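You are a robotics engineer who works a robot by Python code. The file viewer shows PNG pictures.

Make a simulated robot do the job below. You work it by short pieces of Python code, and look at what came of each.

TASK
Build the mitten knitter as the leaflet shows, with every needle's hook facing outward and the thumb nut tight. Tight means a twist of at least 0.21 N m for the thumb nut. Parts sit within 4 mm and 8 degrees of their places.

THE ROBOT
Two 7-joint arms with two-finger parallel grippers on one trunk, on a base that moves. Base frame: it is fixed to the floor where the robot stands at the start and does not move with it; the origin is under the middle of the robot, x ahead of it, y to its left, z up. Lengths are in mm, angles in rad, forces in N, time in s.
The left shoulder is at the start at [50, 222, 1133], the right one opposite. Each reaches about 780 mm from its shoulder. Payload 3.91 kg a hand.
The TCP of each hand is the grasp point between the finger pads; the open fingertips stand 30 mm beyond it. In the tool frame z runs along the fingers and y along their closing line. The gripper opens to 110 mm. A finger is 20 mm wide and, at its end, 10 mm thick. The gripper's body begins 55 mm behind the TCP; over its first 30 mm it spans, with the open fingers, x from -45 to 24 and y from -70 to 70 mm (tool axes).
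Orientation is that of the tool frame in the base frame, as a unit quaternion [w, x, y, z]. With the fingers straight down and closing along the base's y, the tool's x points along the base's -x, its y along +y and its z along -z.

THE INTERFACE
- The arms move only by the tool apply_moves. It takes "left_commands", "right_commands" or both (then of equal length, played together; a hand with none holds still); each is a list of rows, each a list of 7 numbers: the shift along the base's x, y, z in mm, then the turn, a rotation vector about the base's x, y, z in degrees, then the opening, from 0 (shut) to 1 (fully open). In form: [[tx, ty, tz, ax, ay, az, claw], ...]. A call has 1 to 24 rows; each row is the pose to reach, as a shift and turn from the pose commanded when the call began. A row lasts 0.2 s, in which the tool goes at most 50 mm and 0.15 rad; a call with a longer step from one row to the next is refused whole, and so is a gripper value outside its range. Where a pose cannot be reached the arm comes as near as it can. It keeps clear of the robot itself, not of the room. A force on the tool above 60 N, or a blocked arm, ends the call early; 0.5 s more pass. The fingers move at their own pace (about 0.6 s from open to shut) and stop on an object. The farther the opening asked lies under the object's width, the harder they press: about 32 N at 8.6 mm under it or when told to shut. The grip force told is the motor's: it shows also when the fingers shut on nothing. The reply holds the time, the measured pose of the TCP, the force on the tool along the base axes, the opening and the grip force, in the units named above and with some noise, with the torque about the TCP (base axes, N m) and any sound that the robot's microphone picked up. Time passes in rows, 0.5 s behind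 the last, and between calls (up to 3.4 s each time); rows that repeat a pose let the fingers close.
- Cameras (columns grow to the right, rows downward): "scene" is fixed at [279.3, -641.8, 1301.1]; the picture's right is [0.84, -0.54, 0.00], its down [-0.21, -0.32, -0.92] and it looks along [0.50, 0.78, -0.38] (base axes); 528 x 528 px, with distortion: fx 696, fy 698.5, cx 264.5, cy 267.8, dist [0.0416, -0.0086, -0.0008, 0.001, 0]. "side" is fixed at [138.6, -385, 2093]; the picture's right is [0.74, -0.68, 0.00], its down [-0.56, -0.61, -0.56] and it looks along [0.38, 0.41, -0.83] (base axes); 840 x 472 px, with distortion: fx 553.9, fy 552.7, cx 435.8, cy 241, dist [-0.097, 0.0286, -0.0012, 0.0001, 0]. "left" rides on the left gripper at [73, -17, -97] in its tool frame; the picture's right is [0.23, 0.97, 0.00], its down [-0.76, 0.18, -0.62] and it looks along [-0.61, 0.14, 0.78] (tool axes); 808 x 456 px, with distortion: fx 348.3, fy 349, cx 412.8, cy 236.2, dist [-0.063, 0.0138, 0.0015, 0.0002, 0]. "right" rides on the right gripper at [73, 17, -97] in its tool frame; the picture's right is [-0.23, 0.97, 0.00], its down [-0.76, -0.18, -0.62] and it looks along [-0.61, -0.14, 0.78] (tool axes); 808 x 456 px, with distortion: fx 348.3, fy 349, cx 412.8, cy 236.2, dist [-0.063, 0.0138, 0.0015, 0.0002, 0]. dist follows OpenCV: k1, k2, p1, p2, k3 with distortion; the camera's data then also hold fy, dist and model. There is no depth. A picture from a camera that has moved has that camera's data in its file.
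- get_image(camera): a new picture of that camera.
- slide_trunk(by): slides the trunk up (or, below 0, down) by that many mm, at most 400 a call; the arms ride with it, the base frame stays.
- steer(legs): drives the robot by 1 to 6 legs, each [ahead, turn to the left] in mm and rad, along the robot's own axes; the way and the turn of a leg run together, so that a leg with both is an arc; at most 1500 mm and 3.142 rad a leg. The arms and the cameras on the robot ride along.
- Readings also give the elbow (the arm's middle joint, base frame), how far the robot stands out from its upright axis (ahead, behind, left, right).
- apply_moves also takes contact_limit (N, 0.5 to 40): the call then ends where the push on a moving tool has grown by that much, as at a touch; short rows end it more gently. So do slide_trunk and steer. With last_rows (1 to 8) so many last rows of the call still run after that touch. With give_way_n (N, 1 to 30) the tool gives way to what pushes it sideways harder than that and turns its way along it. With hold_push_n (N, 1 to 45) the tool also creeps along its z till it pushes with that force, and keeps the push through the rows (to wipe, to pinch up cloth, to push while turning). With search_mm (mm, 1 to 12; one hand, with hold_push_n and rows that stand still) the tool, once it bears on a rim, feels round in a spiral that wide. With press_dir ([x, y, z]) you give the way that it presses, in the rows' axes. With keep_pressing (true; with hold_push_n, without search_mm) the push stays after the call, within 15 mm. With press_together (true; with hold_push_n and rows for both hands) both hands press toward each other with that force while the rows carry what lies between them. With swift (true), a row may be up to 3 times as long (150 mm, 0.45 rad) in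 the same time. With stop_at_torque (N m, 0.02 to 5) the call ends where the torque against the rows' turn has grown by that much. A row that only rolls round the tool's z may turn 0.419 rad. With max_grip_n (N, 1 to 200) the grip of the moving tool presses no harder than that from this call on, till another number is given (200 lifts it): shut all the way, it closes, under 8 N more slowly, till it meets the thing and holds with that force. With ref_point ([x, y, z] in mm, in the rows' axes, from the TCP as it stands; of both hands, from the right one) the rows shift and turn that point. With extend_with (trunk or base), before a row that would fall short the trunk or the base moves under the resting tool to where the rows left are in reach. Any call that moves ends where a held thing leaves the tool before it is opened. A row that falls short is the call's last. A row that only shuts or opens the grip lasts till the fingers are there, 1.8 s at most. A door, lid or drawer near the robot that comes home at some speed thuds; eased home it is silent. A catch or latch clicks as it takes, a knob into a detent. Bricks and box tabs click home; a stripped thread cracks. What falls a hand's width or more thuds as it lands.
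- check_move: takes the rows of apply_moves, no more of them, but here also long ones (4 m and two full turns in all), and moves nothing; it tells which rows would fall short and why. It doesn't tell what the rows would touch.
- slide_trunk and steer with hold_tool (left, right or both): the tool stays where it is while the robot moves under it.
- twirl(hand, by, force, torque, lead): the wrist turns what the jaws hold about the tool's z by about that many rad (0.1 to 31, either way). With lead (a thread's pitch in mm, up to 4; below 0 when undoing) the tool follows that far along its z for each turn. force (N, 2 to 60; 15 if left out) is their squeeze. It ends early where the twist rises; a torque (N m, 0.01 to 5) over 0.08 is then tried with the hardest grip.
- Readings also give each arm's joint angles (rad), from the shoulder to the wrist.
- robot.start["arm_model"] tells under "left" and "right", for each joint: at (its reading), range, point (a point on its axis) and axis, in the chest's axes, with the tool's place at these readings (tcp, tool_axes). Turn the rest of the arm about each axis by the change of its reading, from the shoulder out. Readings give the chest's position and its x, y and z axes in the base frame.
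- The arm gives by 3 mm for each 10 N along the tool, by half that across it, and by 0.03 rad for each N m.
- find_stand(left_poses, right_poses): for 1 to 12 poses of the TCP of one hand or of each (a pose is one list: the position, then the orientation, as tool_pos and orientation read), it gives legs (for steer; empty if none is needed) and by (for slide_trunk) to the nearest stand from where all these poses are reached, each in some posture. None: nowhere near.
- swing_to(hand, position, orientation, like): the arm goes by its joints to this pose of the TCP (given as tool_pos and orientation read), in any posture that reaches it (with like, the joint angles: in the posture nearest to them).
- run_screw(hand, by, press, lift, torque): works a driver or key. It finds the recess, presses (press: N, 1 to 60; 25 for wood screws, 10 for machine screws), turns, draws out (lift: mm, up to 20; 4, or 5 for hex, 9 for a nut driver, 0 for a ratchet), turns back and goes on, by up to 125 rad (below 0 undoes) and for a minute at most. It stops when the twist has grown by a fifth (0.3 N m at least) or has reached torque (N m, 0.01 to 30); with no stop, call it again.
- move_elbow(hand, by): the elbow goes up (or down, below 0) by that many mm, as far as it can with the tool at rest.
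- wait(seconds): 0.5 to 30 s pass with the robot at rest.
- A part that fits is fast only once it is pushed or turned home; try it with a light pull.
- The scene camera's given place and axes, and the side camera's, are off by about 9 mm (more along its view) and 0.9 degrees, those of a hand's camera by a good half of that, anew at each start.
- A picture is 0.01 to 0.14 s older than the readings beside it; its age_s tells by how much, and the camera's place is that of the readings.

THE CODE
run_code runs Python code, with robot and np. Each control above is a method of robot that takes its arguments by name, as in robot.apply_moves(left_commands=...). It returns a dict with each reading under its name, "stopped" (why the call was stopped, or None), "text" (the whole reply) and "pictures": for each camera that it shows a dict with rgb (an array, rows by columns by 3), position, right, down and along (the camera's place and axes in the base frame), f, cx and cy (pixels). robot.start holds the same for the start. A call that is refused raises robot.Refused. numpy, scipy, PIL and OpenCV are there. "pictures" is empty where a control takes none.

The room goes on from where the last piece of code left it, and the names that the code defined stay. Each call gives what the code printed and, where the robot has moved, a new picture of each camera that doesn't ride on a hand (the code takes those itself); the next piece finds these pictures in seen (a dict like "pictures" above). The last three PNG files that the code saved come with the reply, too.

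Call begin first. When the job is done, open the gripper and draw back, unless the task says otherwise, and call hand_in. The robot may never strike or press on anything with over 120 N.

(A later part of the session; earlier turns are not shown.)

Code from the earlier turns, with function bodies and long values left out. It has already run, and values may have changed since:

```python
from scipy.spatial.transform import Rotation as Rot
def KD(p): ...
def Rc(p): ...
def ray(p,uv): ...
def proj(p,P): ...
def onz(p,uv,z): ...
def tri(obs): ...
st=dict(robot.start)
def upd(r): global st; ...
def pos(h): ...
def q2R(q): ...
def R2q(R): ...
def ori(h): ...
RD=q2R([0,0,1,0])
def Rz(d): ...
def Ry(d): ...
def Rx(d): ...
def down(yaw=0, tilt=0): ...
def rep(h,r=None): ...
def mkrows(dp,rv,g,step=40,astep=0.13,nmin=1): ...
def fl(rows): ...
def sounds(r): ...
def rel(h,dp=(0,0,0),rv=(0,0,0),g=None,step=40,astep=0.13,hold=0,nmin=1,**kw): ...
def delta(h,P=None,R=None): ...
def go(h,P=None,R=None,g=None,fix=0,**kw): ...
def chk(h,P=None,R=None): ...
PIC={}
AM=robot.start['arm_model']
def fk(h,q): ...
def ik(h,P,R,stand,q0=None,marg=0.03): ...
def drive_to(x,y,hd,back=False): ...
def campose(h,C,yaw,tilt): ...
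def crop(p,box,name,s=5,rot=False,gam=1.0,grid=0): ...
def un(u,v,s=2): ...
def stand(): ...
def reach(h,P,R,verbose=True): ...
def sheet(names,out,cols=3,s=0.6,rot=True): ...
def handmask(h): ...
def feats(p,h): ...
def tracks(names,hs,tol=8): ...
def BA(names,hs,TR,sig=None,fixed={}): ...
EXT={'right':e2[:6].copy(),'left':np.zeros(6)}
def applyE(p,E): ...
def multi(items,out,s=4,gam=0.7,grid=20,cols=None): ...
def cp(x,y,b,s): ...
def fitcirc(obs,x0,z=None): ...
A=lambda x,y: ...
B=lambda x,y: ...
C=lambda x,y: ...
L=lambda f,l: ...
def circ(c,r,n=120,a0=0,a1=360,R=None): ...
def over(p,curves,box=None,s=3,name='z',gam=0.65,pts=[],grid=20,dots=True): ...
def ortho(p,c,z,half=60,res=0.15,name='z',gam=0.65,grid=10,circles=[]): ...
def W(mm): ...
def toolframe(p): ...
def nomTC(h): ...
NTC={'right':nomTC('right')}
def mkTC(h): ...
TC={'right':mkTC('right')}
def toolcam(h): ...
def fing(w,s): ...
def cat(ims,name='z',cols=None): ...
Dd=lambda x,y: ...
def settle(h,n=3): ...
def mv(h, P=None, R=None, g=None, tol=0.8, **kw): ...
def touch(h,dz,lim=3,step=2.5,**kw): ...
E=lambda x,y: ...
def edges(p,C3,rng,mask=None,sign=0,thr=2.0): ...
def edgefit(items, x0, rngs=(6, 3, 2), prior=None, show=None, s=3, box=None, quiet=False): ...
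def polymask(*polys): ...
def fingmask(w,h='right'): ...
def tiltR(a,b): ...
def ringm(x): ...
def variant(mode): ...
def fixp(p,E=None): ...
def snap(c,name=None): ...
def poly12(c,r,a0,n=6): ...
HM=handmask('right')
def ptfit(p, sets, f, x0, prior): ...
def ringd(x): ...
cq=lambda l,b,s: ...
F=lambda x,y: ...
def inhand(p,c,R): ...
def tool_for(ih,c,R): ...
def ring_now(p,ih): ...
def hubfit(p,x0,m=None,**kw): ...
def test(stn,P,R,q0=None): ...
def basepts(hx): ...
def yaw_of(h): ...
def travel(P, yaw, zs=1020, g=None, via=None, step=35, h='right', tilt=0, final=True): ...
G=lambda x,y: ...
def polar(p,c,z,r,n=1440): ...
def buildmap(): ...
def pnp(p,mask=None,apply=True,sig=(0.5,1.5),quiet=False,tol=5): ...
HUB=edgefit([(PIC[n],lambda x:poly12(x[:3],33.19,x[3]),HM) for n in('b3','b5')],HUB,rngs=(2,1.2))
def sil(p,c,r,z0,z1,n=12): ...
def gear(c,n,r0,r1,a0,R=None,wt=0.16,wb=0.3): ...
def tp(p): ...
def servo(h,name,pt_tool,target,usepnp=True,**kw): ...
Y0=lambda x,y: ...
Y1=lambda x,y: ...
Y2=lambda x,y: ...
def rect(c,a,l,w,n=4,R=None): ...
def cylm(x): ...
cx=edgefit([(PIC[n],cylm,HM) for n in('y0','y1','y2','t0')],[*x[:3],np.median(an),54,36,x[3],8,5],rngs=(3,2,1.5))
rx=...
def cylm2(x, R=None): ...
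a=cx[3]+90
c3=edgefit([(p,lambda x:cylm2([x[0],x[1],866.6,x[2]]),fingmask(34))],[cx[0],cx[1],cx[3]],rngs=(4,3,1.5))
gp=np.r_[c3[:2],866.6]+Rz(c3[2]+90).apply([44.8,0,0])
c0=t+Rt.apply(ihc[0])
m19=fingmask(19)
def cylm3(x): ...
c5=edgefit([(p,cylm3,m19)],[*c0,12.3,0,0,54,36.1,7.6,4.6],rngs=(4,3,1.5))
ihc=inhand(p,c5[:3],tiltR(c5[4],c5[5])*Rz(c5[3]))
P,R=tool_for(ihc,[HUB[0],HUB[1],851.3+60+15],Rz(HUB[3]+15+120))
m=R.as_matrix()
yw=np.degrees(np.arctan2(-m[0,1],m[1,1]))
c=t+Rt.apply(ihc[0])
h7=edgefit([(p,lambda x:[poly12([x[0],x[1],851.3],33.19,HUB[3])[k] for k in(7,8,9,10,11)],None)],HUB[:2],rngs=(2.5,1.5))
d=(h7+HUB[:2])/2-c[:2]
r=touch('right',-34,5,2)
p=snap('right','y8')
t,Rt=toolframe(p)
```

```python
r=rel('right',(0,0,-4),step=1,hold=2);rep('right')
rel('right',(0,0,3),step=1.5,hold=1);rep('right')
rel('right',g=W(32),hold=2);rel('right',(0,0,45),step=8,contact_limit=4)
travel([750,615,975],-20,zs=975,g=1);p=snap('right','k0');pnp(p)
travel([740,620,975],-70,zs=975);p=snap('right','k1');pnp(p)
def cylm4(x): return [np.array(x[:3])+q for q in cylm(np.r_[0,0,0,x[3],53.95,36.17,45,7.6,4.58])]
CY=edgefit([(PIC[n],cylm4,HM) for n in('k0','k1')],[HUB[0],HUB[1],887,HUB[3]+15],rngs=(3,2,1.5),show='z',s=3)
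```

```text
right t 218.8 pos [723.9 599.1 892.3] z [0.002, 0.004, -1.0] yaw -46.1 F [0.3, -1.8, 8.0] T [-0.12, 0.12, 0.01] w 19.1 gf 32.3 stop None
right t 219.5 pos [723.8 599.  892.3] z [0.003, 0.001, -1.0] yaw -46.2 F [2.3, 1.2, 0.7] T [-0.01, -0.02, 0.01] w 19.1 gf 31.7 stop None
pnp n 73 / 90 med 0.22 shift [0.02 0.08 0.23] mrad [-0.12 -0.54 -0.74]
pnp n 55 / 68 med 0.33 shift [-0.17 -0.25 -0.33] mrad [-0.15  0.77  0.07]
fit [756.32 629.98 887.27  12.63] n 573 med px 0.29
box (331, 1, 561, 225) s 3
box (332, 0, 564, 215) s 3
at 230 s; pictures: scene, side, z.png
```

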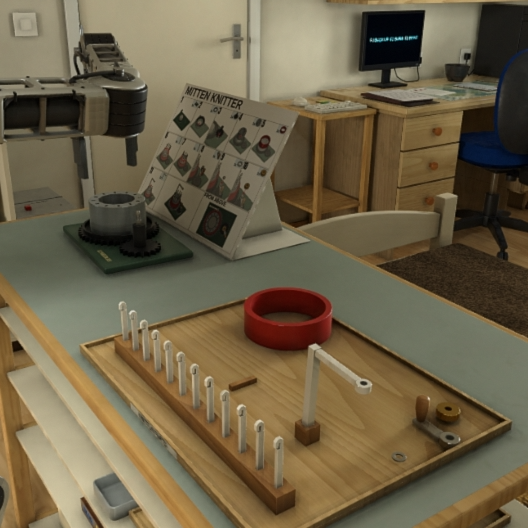

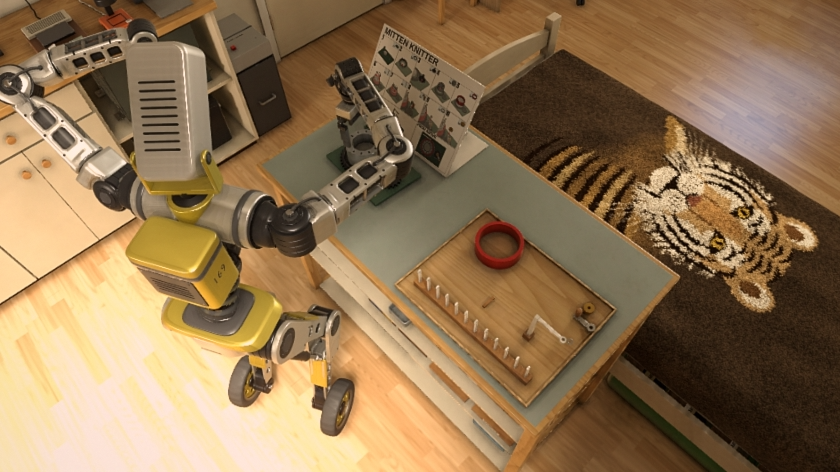

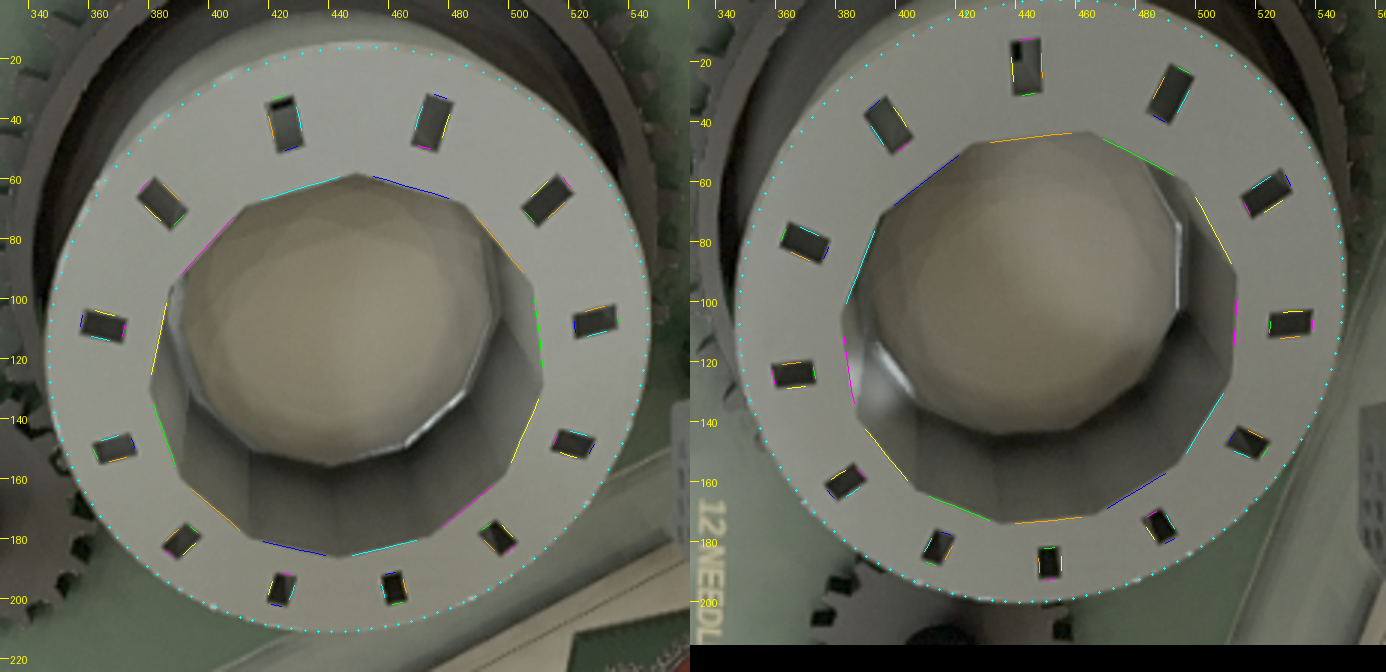

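```python
RX=rx.copy();gp=np.array([rx[0]-61,rx[1]])
travel([gp[0],gp[1],900],-90,zs=990,via=[(740,400)],g=W(22));rep('right')
p=snap('right','h0');shm=lambda x:[circ([x[0],x[1],846.6],x[2]),circ([x[0],x[1],846.6],x[3])]
s0=edgefit([(p,shm,fingmask(22))],[rx[0],rx[1],65.7,56.4],rngs=(4,3,1.5));t=toolframe(p)[0]
rel('right',[s0[0]-61-t[0],s0[1]-t[1],0],hold=1)
r=rel('right',(0,0,870.3-t[2]),step=5,contact_limit=4);rep('right')
if not r['stopped']:
    rel('right',g=0,hold=2);rep('right');p=snap('right','h1');print(toolframe(p)[0])
    s1=edgefit([(p,shm,fingmask(10))],s0,rngs=(4,3,1.5));print(inhand(p,[s1[0],s1[1],846.6],Rot.identity())[0])
    rel('right',(0,0,15),step=4,hold=2);rep('right')
p=snap('right','h2');crop(p,(300,0,808,340),'z',2.5,False,0.8,20)
```

```text
right t 235.1 pos [760.8 124.5 899.4] z [0.004, -0.004, -1.0] yaw -90.2 F [-0.6, 0.1, -0.1] T [-0.02, 0.03, 0.02] w 21.7 gf 0.1 stop None
fit [821.03 124.86  65.59  56.54] n 156 med px 0.2
right t 237.2 pos [759.8 124.6 871.3] z [0.007, -0.004, -1.0] yaw -90.2 F [0.0, 0.4, -0.5] T [0.03, 0.01, 0.01] w 21.7 gf 0.1 stop None
right t 238.1 pos [759.6 124.6 871.3] z [0.001, -0.004, -1.0] yaw -90.1 F [-0.7, 0.8, 0.8] T [0.01, -0.01, 0.02] w 9.6 gf 31.8 stop None
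[760.08 124.84 870.84]
fit [821.4  124.01  65.9   56.84] n 145 med px 0.12
[-0.52 61.23 24.49]
right t 239.4 pos [760.2 123.7 886.1] z [0.001, -0.004, -1.0] yaw -90.2 F [0.2, -1.2, -1.0] T [-0.01, 0.1, 0.0] w 9.6 gf 32.4 stop None
at 239 s; pictures: scene, side, z.png
```

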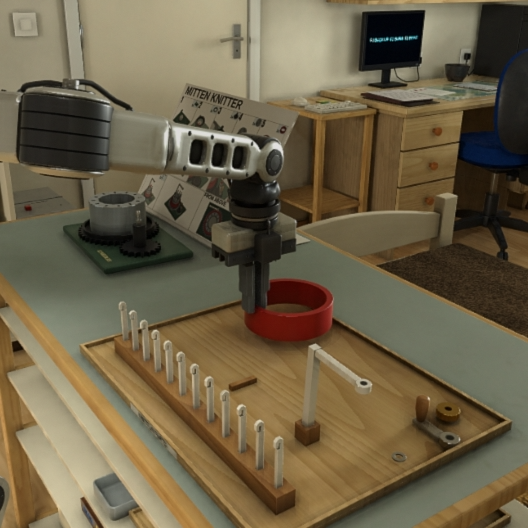

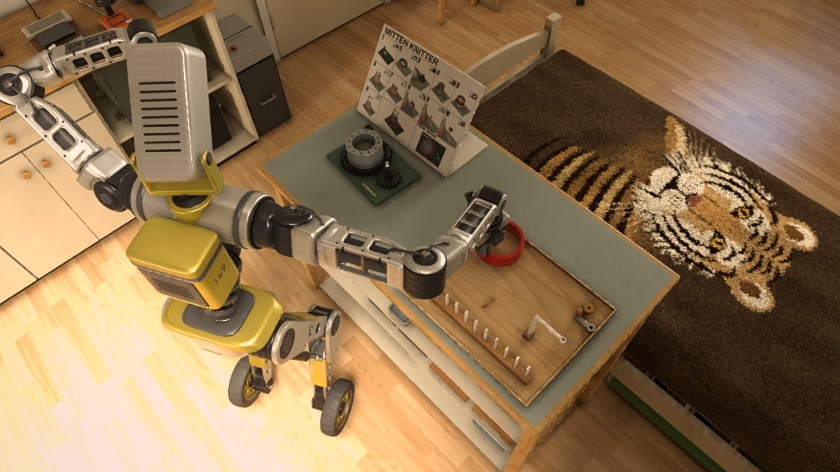

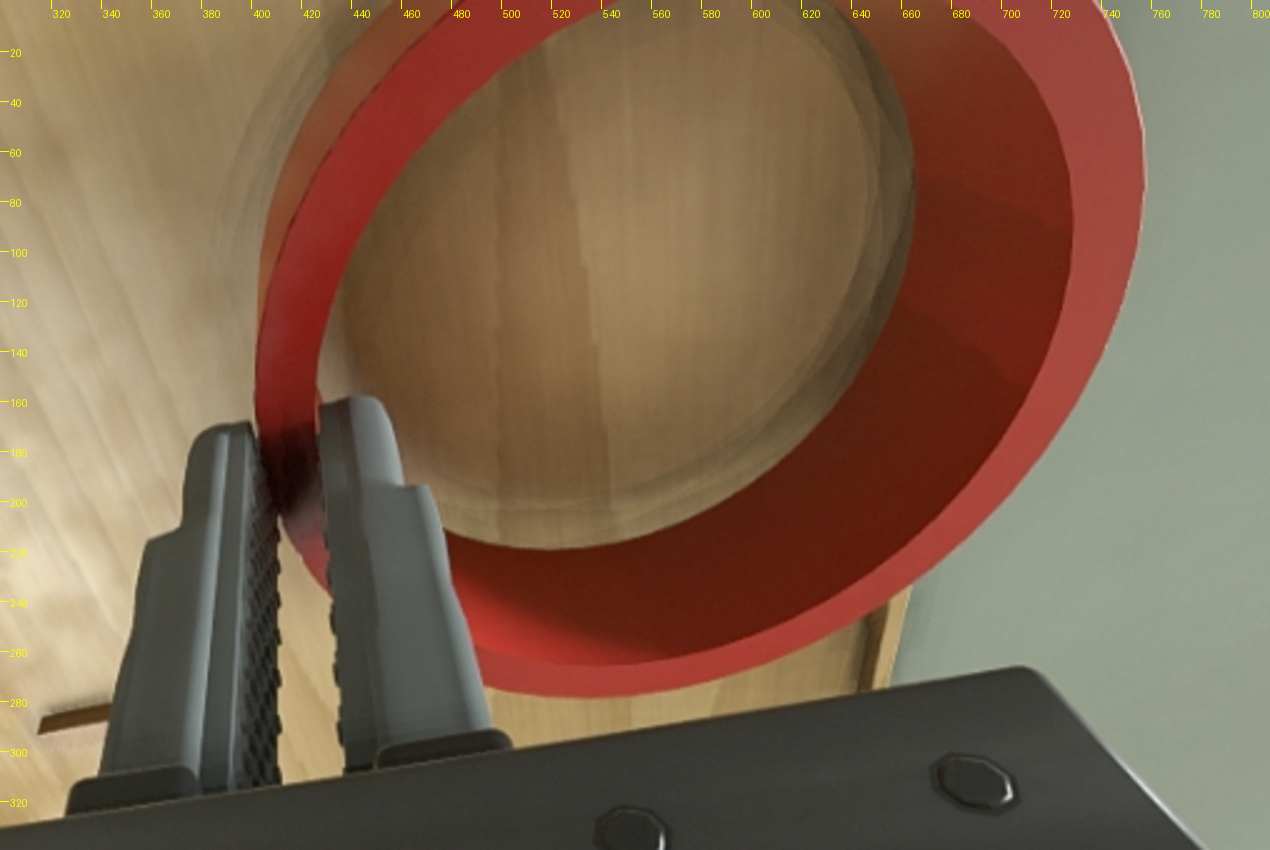

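```python
m10=fingmask(9.6)
def shm2(x):
    R=tiltR(x[3],x[4]);c=np.array(x[:3]);return [circ(c,65.75,R=R),circ(c,56.6,R=R)]
s2=edgefit([(PIC['h2'],shm2,m10)],[821.4,124,860,0,1],rngs=(10,6,3,1.5));print(inhand(PIC['h2'],s2[:3],Rot.identity())[0])
upd(robot.wait(seconds=6));p=snap('right','h3');s3=edgefit([(p,shm2,m10)],s2,rngs=(6,3,1.5))
ihs=inhand(p,s3[:3],tiltR(s3[3],s3[4]));print(ihs[0])
if abs(s3[4]-s2[4])<0.4 and abs(s3[4])<5:
    P,R=tool_for(ihs,[CY[0],CY[1],887.3+40+12],Rz(43));print(P,R.apply([0,0,1]))
    travel([P[0],P[1],1005],-47,zs=1005,via=[(730,350)],step=20)
    go('right',P,R,step=8,hold=3,contact_limit=4);rep('right')
    p=snap('right','h4');t,Rt=toolframe(p);c=t+Rt.apply(ihs[0]);rv=np.degrees((Rt*ihs[1]*Rz(-43)).as_rotvec())
    s4=edgefit([(p,shm2,m10)],[*c,*rv[:2]],rngs=(6,3,1.5));k4=edgefit([(p,cylm4,m10)],CY,rngs=(3,2,1.5))
    over(p,shm2(s4)+cylm4(k4),(350,0,808,320),2.8)
```

```text
fit [820.86 123.8  862.12   0.2    0.13] n 148 med px 0.19
[-0.18 60.78 23.76]
fit [820.9  123.83 861.76   0.23   0.25] n 147 med px 0.18
[-0.25 60.78 23.82]
[711.3  588.92 962.76] [ 0.01 -0.   -1.  ]
right t 256.1 pos [708.7 589.3 963.2] z [0.007, -0.005, -1.0] yaw -47.3 F [-0.7, -0.2, -1.2] T [-0.07, 0.04, 0.02] w 9.6 gf 32.1 stop None
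fit [754.48 630.06 939.4   -0.25   0.29] n 143 med px 0.12
fit [756.34 629.78 887.18  12.54] n 219 med px 0.13
box (350, 0, 808, 320) s 2.8
at 256 s; pictures: scene, side, z.png
```

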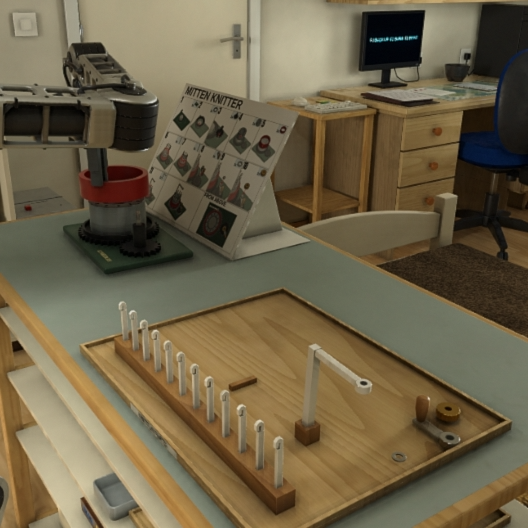

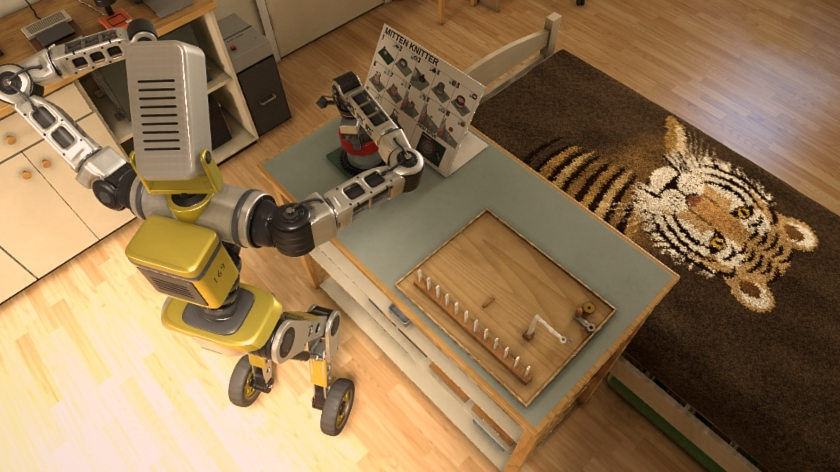

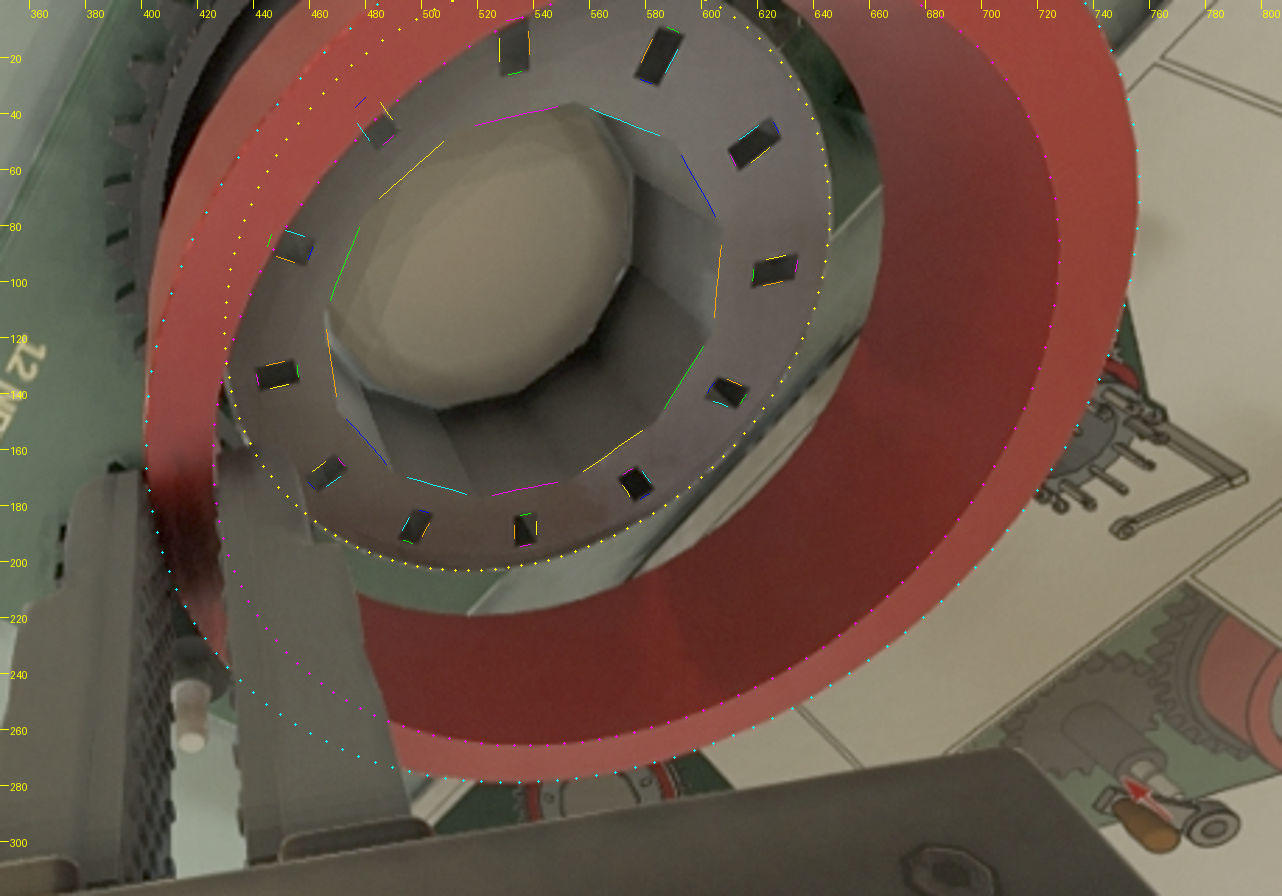

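```python
def shell_err(n):
    p=snap('right',n);t,Rt=toolframe(p);c=t+Rt.apply(ihs[0]);rv=np.degrees((Rt*ihs[1]*Rz(-43)).as_rotvec())
    s=edgefit([(p,shm2,m10)],[*c,*rv[:2]],rngs=(4,3,1.5));k=edgefit([(p,cylm4,m10)],CY,rngs=(3,2,1.5))
    mid=s[:3]+tiltR(s[3],s[4]).apply([0,0,-30]);return k[:3]-mid,s,k
rel('right',(1.9,-0.2,-8),step=3,hold=2,contact_limit=3)
d,s4,k4=shell_err('h5');print(d)
if np.linalg.norm(d[:2])>0.4:rel('right',(*(0.8*d[:2]),0),hold=1)
r=touch('right',-30,2.5,2);rep('right')
d,s4,k4=shell_err('h6');print(d)
crop(PIC['h6'],(350,0,808,320),'z',2.3,False,0.7,20)
```

```text
fit [756.93 629.74 930.58  -0.24   0.43] n 144 med px 0.13
fit [756.31 629.76 886.69  12.65] n 220 med px 0.16
[ -0.4    0.14 -13.89]
right t 261.2 pos [712.1 587.4 926. ] z [0.008, -0.006, -1.0] yaw -47.3 F [-0.7, 0.2, -1.0] T [-0.07, 0.09, 0.0] w 9.6 gf 32.2 stop None
fit [757.39 629.07 901.31  -0.18   0.37] n 145 med px 0.15
fit [756.76 629.44 887.03  12.69] n 252 med px 0.14
[-0.44  0.47 15.71]
at 261 s; pictures: scene, side, z.png
```

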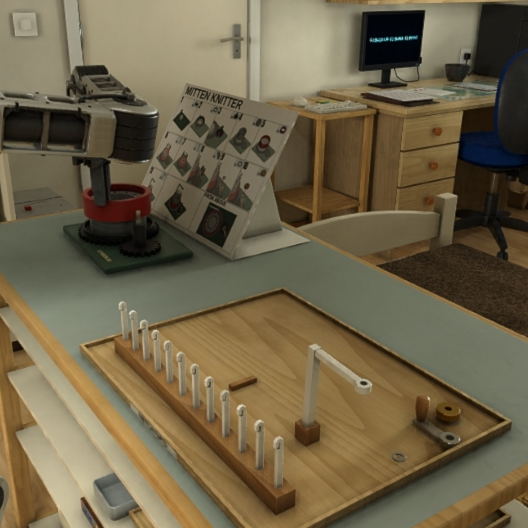

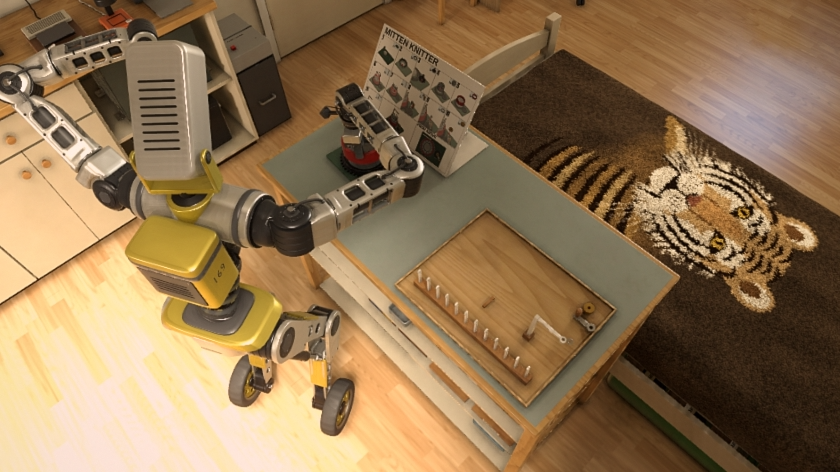

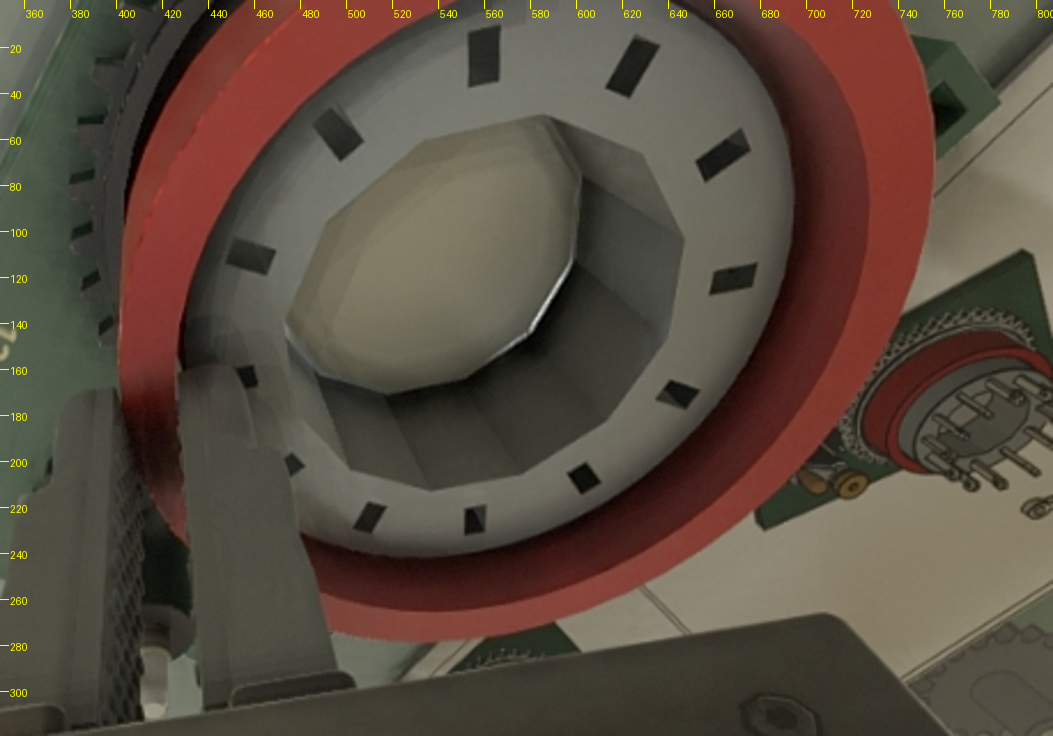

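```python
rel('right',(-0.35,0.35,0),hold=0)
r=touch('right',-11,2.5,1.2);rep('right')
rel('right',(0,0,0.5),hold=1)
d,s4,k4=shell_err('h7');print(d)
r=rel('right',g=W(15),hold=3);rep('right');print(r['text'][-300:])
rel('right',(0,0,40),step=8,hold=1)
travel([750,615,975],-20,zs=975,g=1);p=snap('right','k2')
s5=edgefit([(p,shm2,HM)],[CY[0],CY[1],866.5,0,0],rngs=(8,5,3,1.5));k5=edgefit([(p,cylm4,HM)],CY,rngs=(3,2,1.5))
over(p,shm2(s5),(250,0,650,280),3)
crop(snap('scene'),(50,160,210,280),'z2',5,False,0.7)
```

```text
>> stopped in row 10 (right hand): the force on the tool changed by as much as was asked; the commanded pose now lies on the row's line, as far along as the tool got
right t 264.2 pos [712.7 589.1 916.3] z [0.007, -0.005, -1.0] yaw -47.3 F [0.2, 0.3, 0.2] T [-0.03, 0.08, -0.02] w 9.6 gf 31.6 stop stopped in row 10 (right hand): the force on the tool changed by as much as was asked; the commanded pose now lies on the row's line, as far along as the tool got
fit [758.43 629.79 891.81  -0.05   0.48] n 141 med px 0.12
fit [757.69 630.03 886.61  12.75] n 256 med px 0.14
[-0.49  0.27 24.8 ]
right t 265.8 pos [713.1 588.7 916.6] z [0.007, -0.005, -1.0] yaw -47.2 F [-0.3, -0.1, -1.1] T [0.01, 0.0, -0.06] w 14.6 gf 0.1 stop None
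ts allow a turn about the tool's z of: [4.014, -2.094]
trunk travel left (down, up): [-382.0, 101.0]
robot x, y, heading: [205.3, 477.1, 0.553]
stands out: [550.0, 293.0, 515.0, 453.0]
chest position: [203.4, 481.1, 1139.6]
chest axes: [[0.8522, 0.5232, 0.0], [-0.5232, 0.8522, 0.0], [0.0, 0.0, 1.0]]
fit [758.11 629.43 872.26   1.15   5.91] n 92 med px 0.29
fit [756.3  630.17 886.37  12.74] n 282 med px 0.18
box (250, 0, 650, 280) s 3
at 270 s; pictures: scene, side, z.png, z2.png
```

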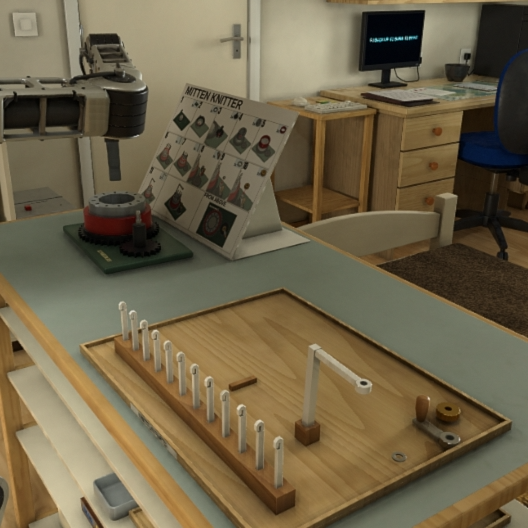

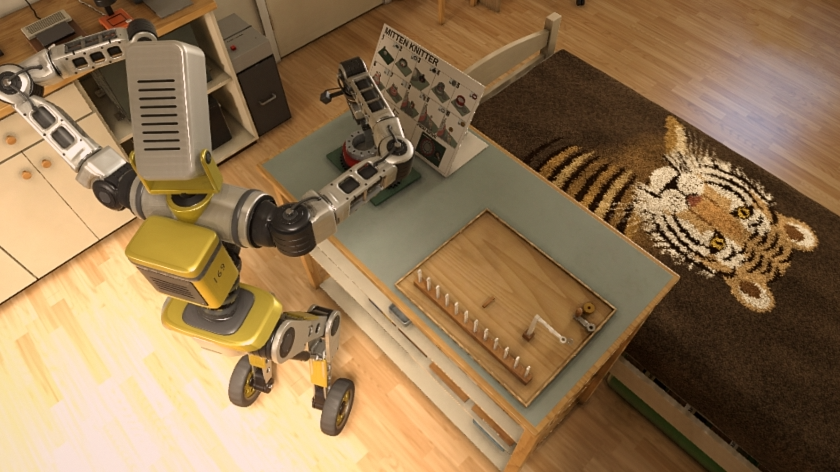

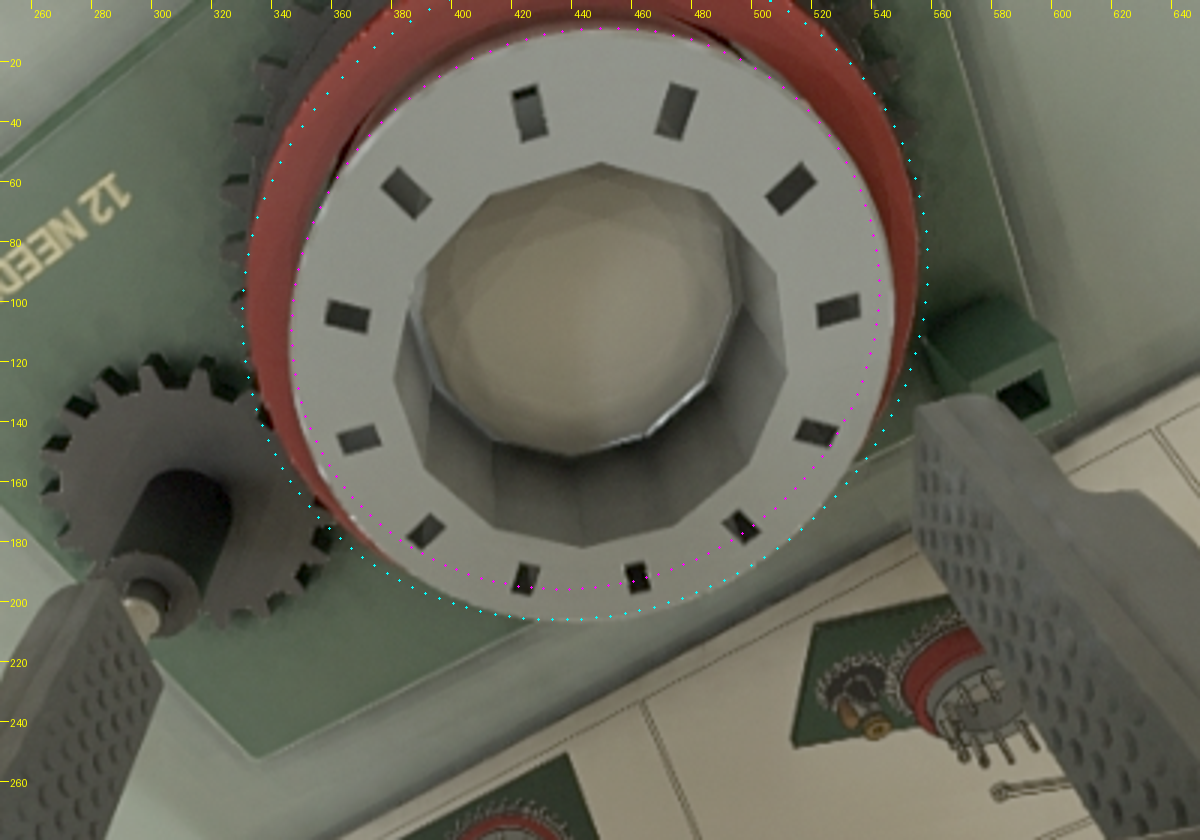

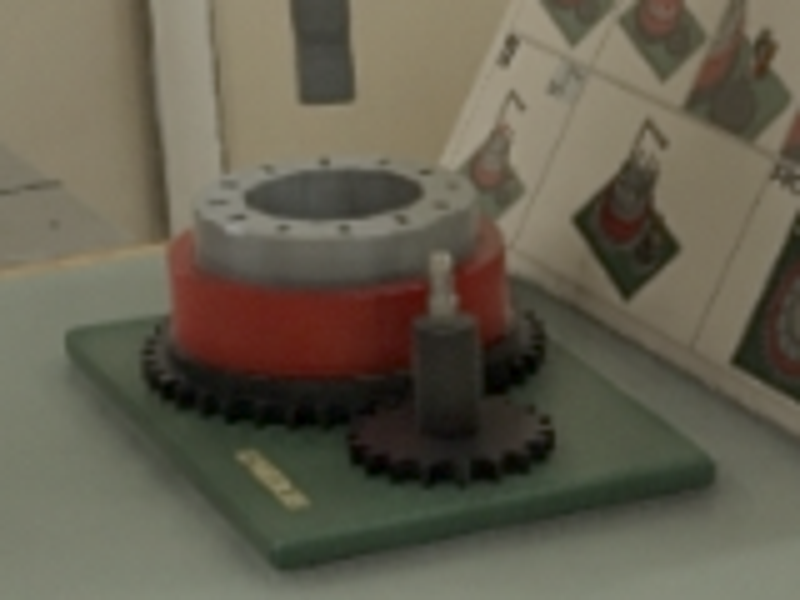

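```python
def horiz(yaw,pitch=0): # fingers level, camera on top
    return Rz(yaw)*Ry(pitch)*Rot.from_matrix(np.array([[0,0,1],[0,-1,0],[1,0,0]]).T)
Rl=horiz(-12);print(Rl.as_matrix(),pos('left'),st['left_joint angles'])
for P in ([560,700,900],[520,710,1000]):
    print(chk('left',P,Rl))
    best=[]
    rng=np.random.default_rng(0);rgl=np.array(AM['left']['range'])
    for k in range(12):
        q,er=ik('left',P,Rl,stand(),rng.uniform(rgl[:,0],rgl[:,1]),0.15)
        if er<1:
            el=fk('left',q)[2][3];s=stand();print(q,Rz(s[2]).apply(el)+[s[0],s[1],s[3]])
```

```text
[[ 0.   -0.21  0.98]
 [ 0.   -0.98 -0.21]
 [ 1.    0.   -0.  ]] [ 356.8  854.1 1155.2] [-0.291, 2.267, 0.777, 2.023, 2.328, -1.58, 0.834]
left hand would fall short: row 1 (row 1: joint 1, 5 at its end (1 is at the shoulder); short by 134.0 mm and 0.96 rad; another posture of the arm reaches the last pose; with extend_with the robot looks for a place from which the rows are in reach)
[ 0.43  0.67 -1.18  2.02 -0.96 -0.42 -1.54] [134.04 898.46 919.93]
[-0.02  0.34 -0.61  2.02 -2.62  0.23 -0.24] [ 91.56 777.62 855.01]
[-0.22 -0.06 -0.28  2.02 -2.1   0.58 -1.09] [104.33 652.37 845.65]
[ 0.24  0.58 -0.96  2.02 -0.74 -0.28 -1.88] [113.41 863.11 892.57]
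[ 0.14  0.51 -0.83  2.02  2.71  0.22  0.87] [103.42 837.11 877.72]
[ 0.77  0.72 -1.57  2.02 -1.05 -0.65 -1.25] [175.57 937.2  969.19]
left hand would fall short: row 1 (row 1: joint 1, 5 at its end (1 is at the shoulder); short by 71.0 mm and 0.681 rad; another posture of the arm reaches the last pose; with extend_with the robot looks for a place from which the rows are in reach)
at 270 s; pictures: scene, side
```

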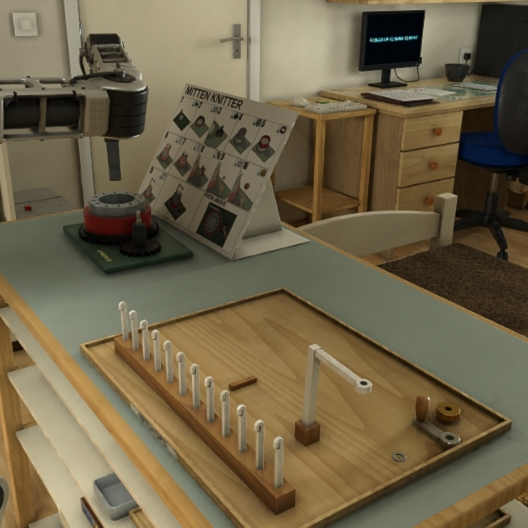

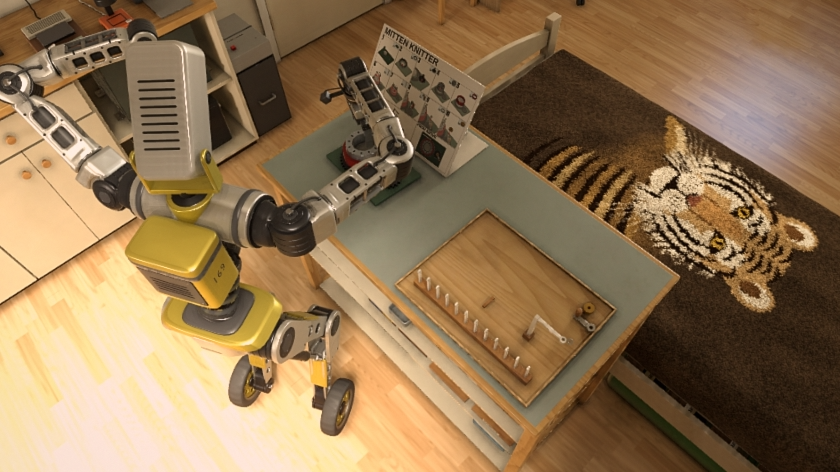

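```python
travel([680,330,1020],-90)
Rl=horiz(-20);Pl=[520,830,980]
q,er=ik('left',Pl,Rl,stand(),[0.77,0.9,-1.57,2.02,-1.05,-0.65,-1.25],0.12);print(q,er)
r=upd(robot.swing_to(hand='left',position=Pl,orientation=R2q(Rl),like=[float(x) for x in q]));sounds(r);rep('left');print(st['left_joint angles'],st['left_elbow'])
Rl=horiz(-15);print(chk('left',[585,715,900],Rl))
```

```text
[ 1.2   1.18 -1.73  2.07 -1.76 -0.38 -0.19] 0.003762797657818844
left t 280.9 pos [521.  830.  980.1] z [0.94, -0.34, 0.002] yaw 160.1 F [-0.2, -0.5, -0.5] T [0.01, 0.02, 0.02] w 110.0 gf 0.1 stop None
[1.098, 1.185, -1.625, 2.073, -1.78, -0.346, -0.187] [88.1, 984.8, 1081.7]
every row is in reach
at 281 s; pictures: scene, side
```

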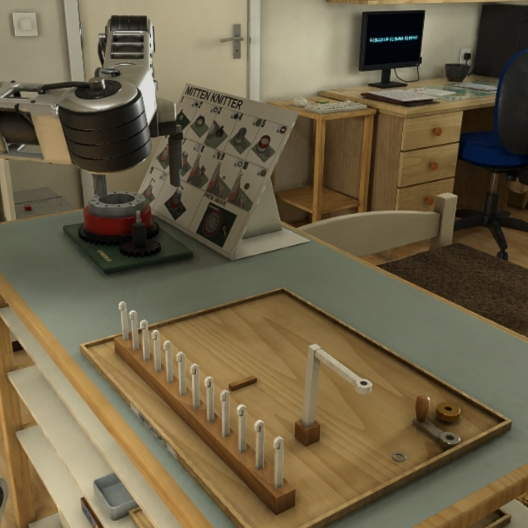

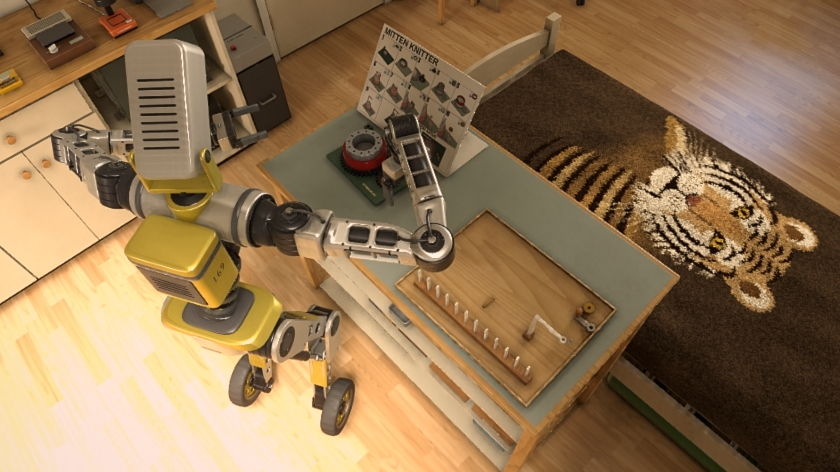

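```python
Rl=horiz(-22);PL=np.array([600,700,895.]);print(chk('left',PL,Rl))
go('left',[560,720,930],Rl,step=20,hold=1)
go('left',PL,Rl,step=8,hold=3,contact_limit=5);rep('left');print(st['left_joint angles'],st['left_elbow'])
NTC['left']=(np.array([NTC['right'][0][0],-NTC['right'][0][1],NTC['right'][0][2]]),np.diag([-1,1,1])@NTC['right'][1]@np.diag([1,-1,1]));print(NTC['left'])
TC['left']=mkTC('left')
p=snap('left','o0');e=pnp(p,handmask('left'),sig=(5,10),tol=10);e=pnp(p,handmask('left'),sig=(5,10),tol=3)
k=edgefit([(p,cylm4,None)],CY,rngs=(2,1.5))
over(p,[circ([CY[0],CY[1],866.5],65.75),circ([CY[0],CY[1],834.5],72),circ(CY[:3],54)],(200,0,620,260),3.5)
```

```text
every row is in reach
left t 285.9 pos [601.2 699.5 893.2] z [0.927, -0.375, 0.001] yaw 158.0 F [0.0, 0.0, 0.2] T [-0.03, 0.01, 0.0] w 110.0 gf 0.1 stop None
[0.958, 0.651, -1.686, 1.822, -1.3, -0.482, -0.831] [217.0, 941.8, 995.4]
(array([ 72.86, -16.84, -97.52]), array([[ 0.23,  0.97,  0.  ],
       [-0.76,  0.18, -0.62],
       [-0.61,  0.14,  0.78]]))
pnp n 164 / 185 med 0.3 shift [9.82 1.71 0.35] mrad [ 0.12 -6.64  1.3 ]
pnp n 163 / 180 med 0.29 shift [ 0.02  0.05 -0.14] mrad [-0.01 -0.32 -0.13]
fit [756.05 630.37 886.75  12.75] n 280 med px 0.17
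box (200, 0, 620, 260) s 3.5
at 286 s; pictures: scene, side, z.png
```

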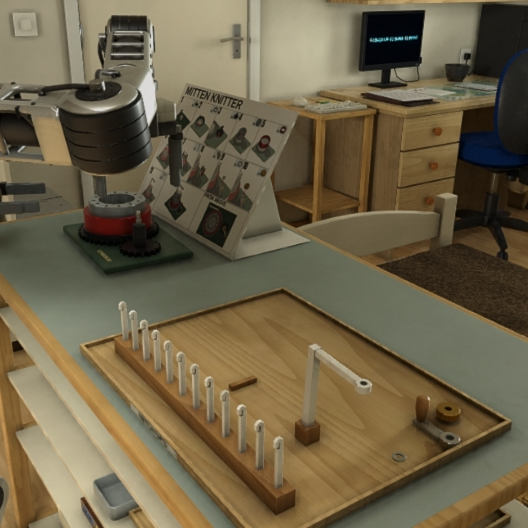

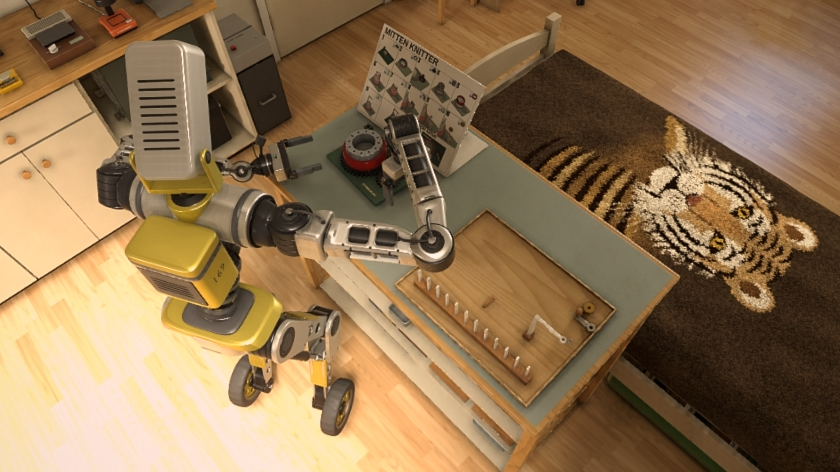

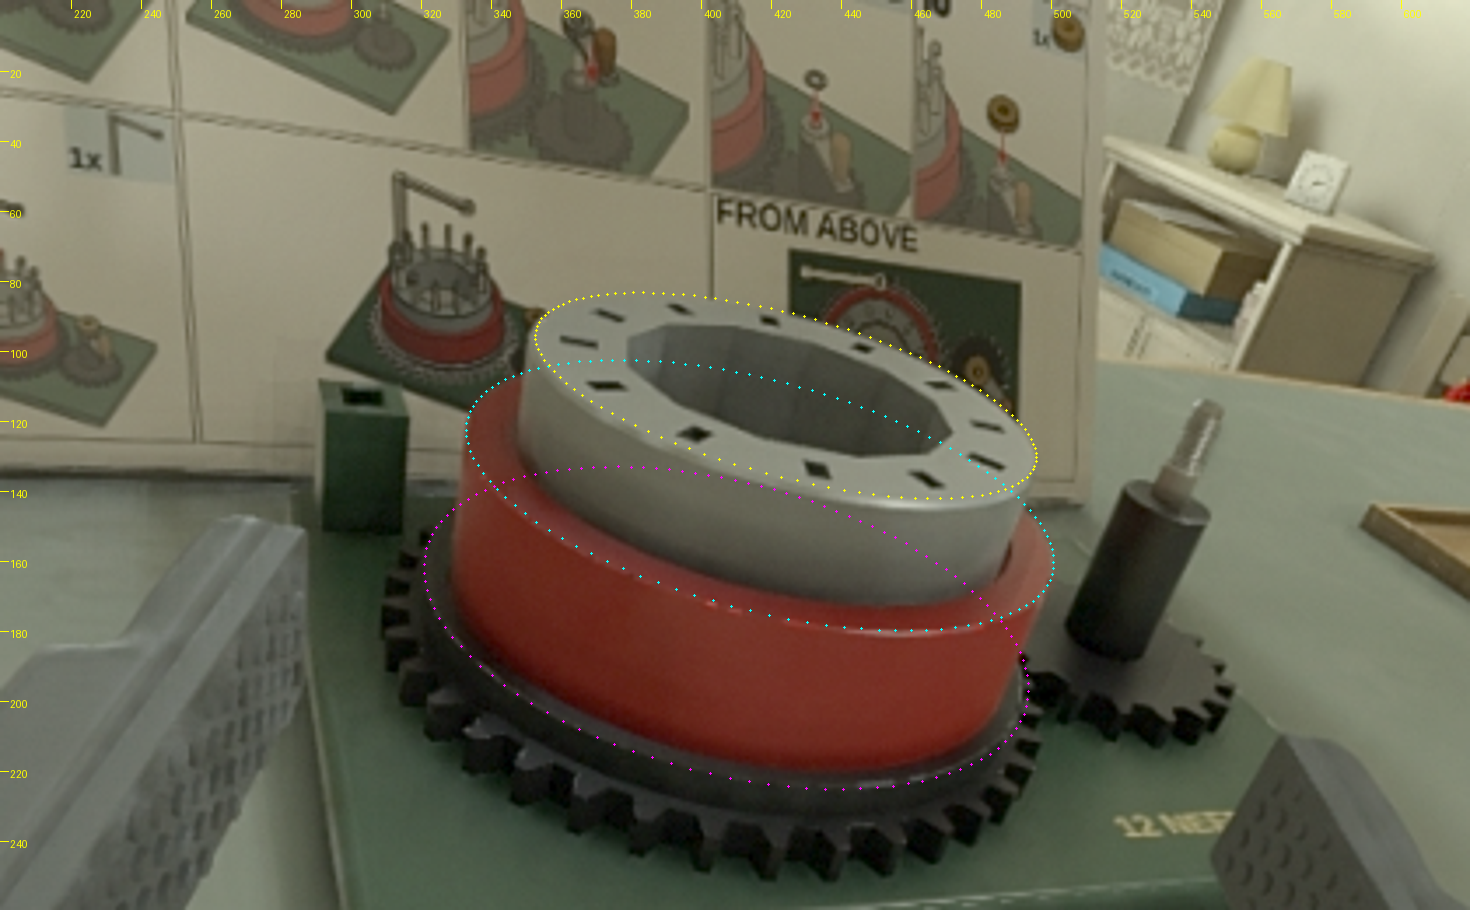

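```python
p=PIC['o0'];c,r=p['nom'];EXT['left']=np.r_[r@(p['position']-c),1000*Rot.from_matrix(Rc(p)@r.T).as_rotvec()];TC['left']=mkTC('left');print(EXT['left'])
CY=np.array([756.3,630.1,887.0,12.7])
travel([650,190,955],-150,zs=1000,via=[(680,260)]);snap('right','n0');print(st['right_joint angles'],st['right_elbow'])
travel([650,70,955],-150,zs=965);snap('right','n1')
travel([640,-40,975],-150,zs=975);snap('right','n2')
cat([crop(PIC[n],(240,90,680,300),None,3.4,False,0.9,20) for n in('n0','n1')],'z',1);crop(PIC['n2'],(240,90,680,300),'z2',3.4,False,0.9,20)
crop(PIC['p4'],(70,250,160,450),'z3',5,False,1,20)
```

```text
[-5.13 -6.39  5.74 -6.51  1.44 -2.32]
[1.438, 2.023, -1.471, 2.157, -1.541, 1.518, 0.161] [410.4, 25.0, 1158.9]
at 295 s; pictures: scene, side, z.png, z2.png, z3.png
```

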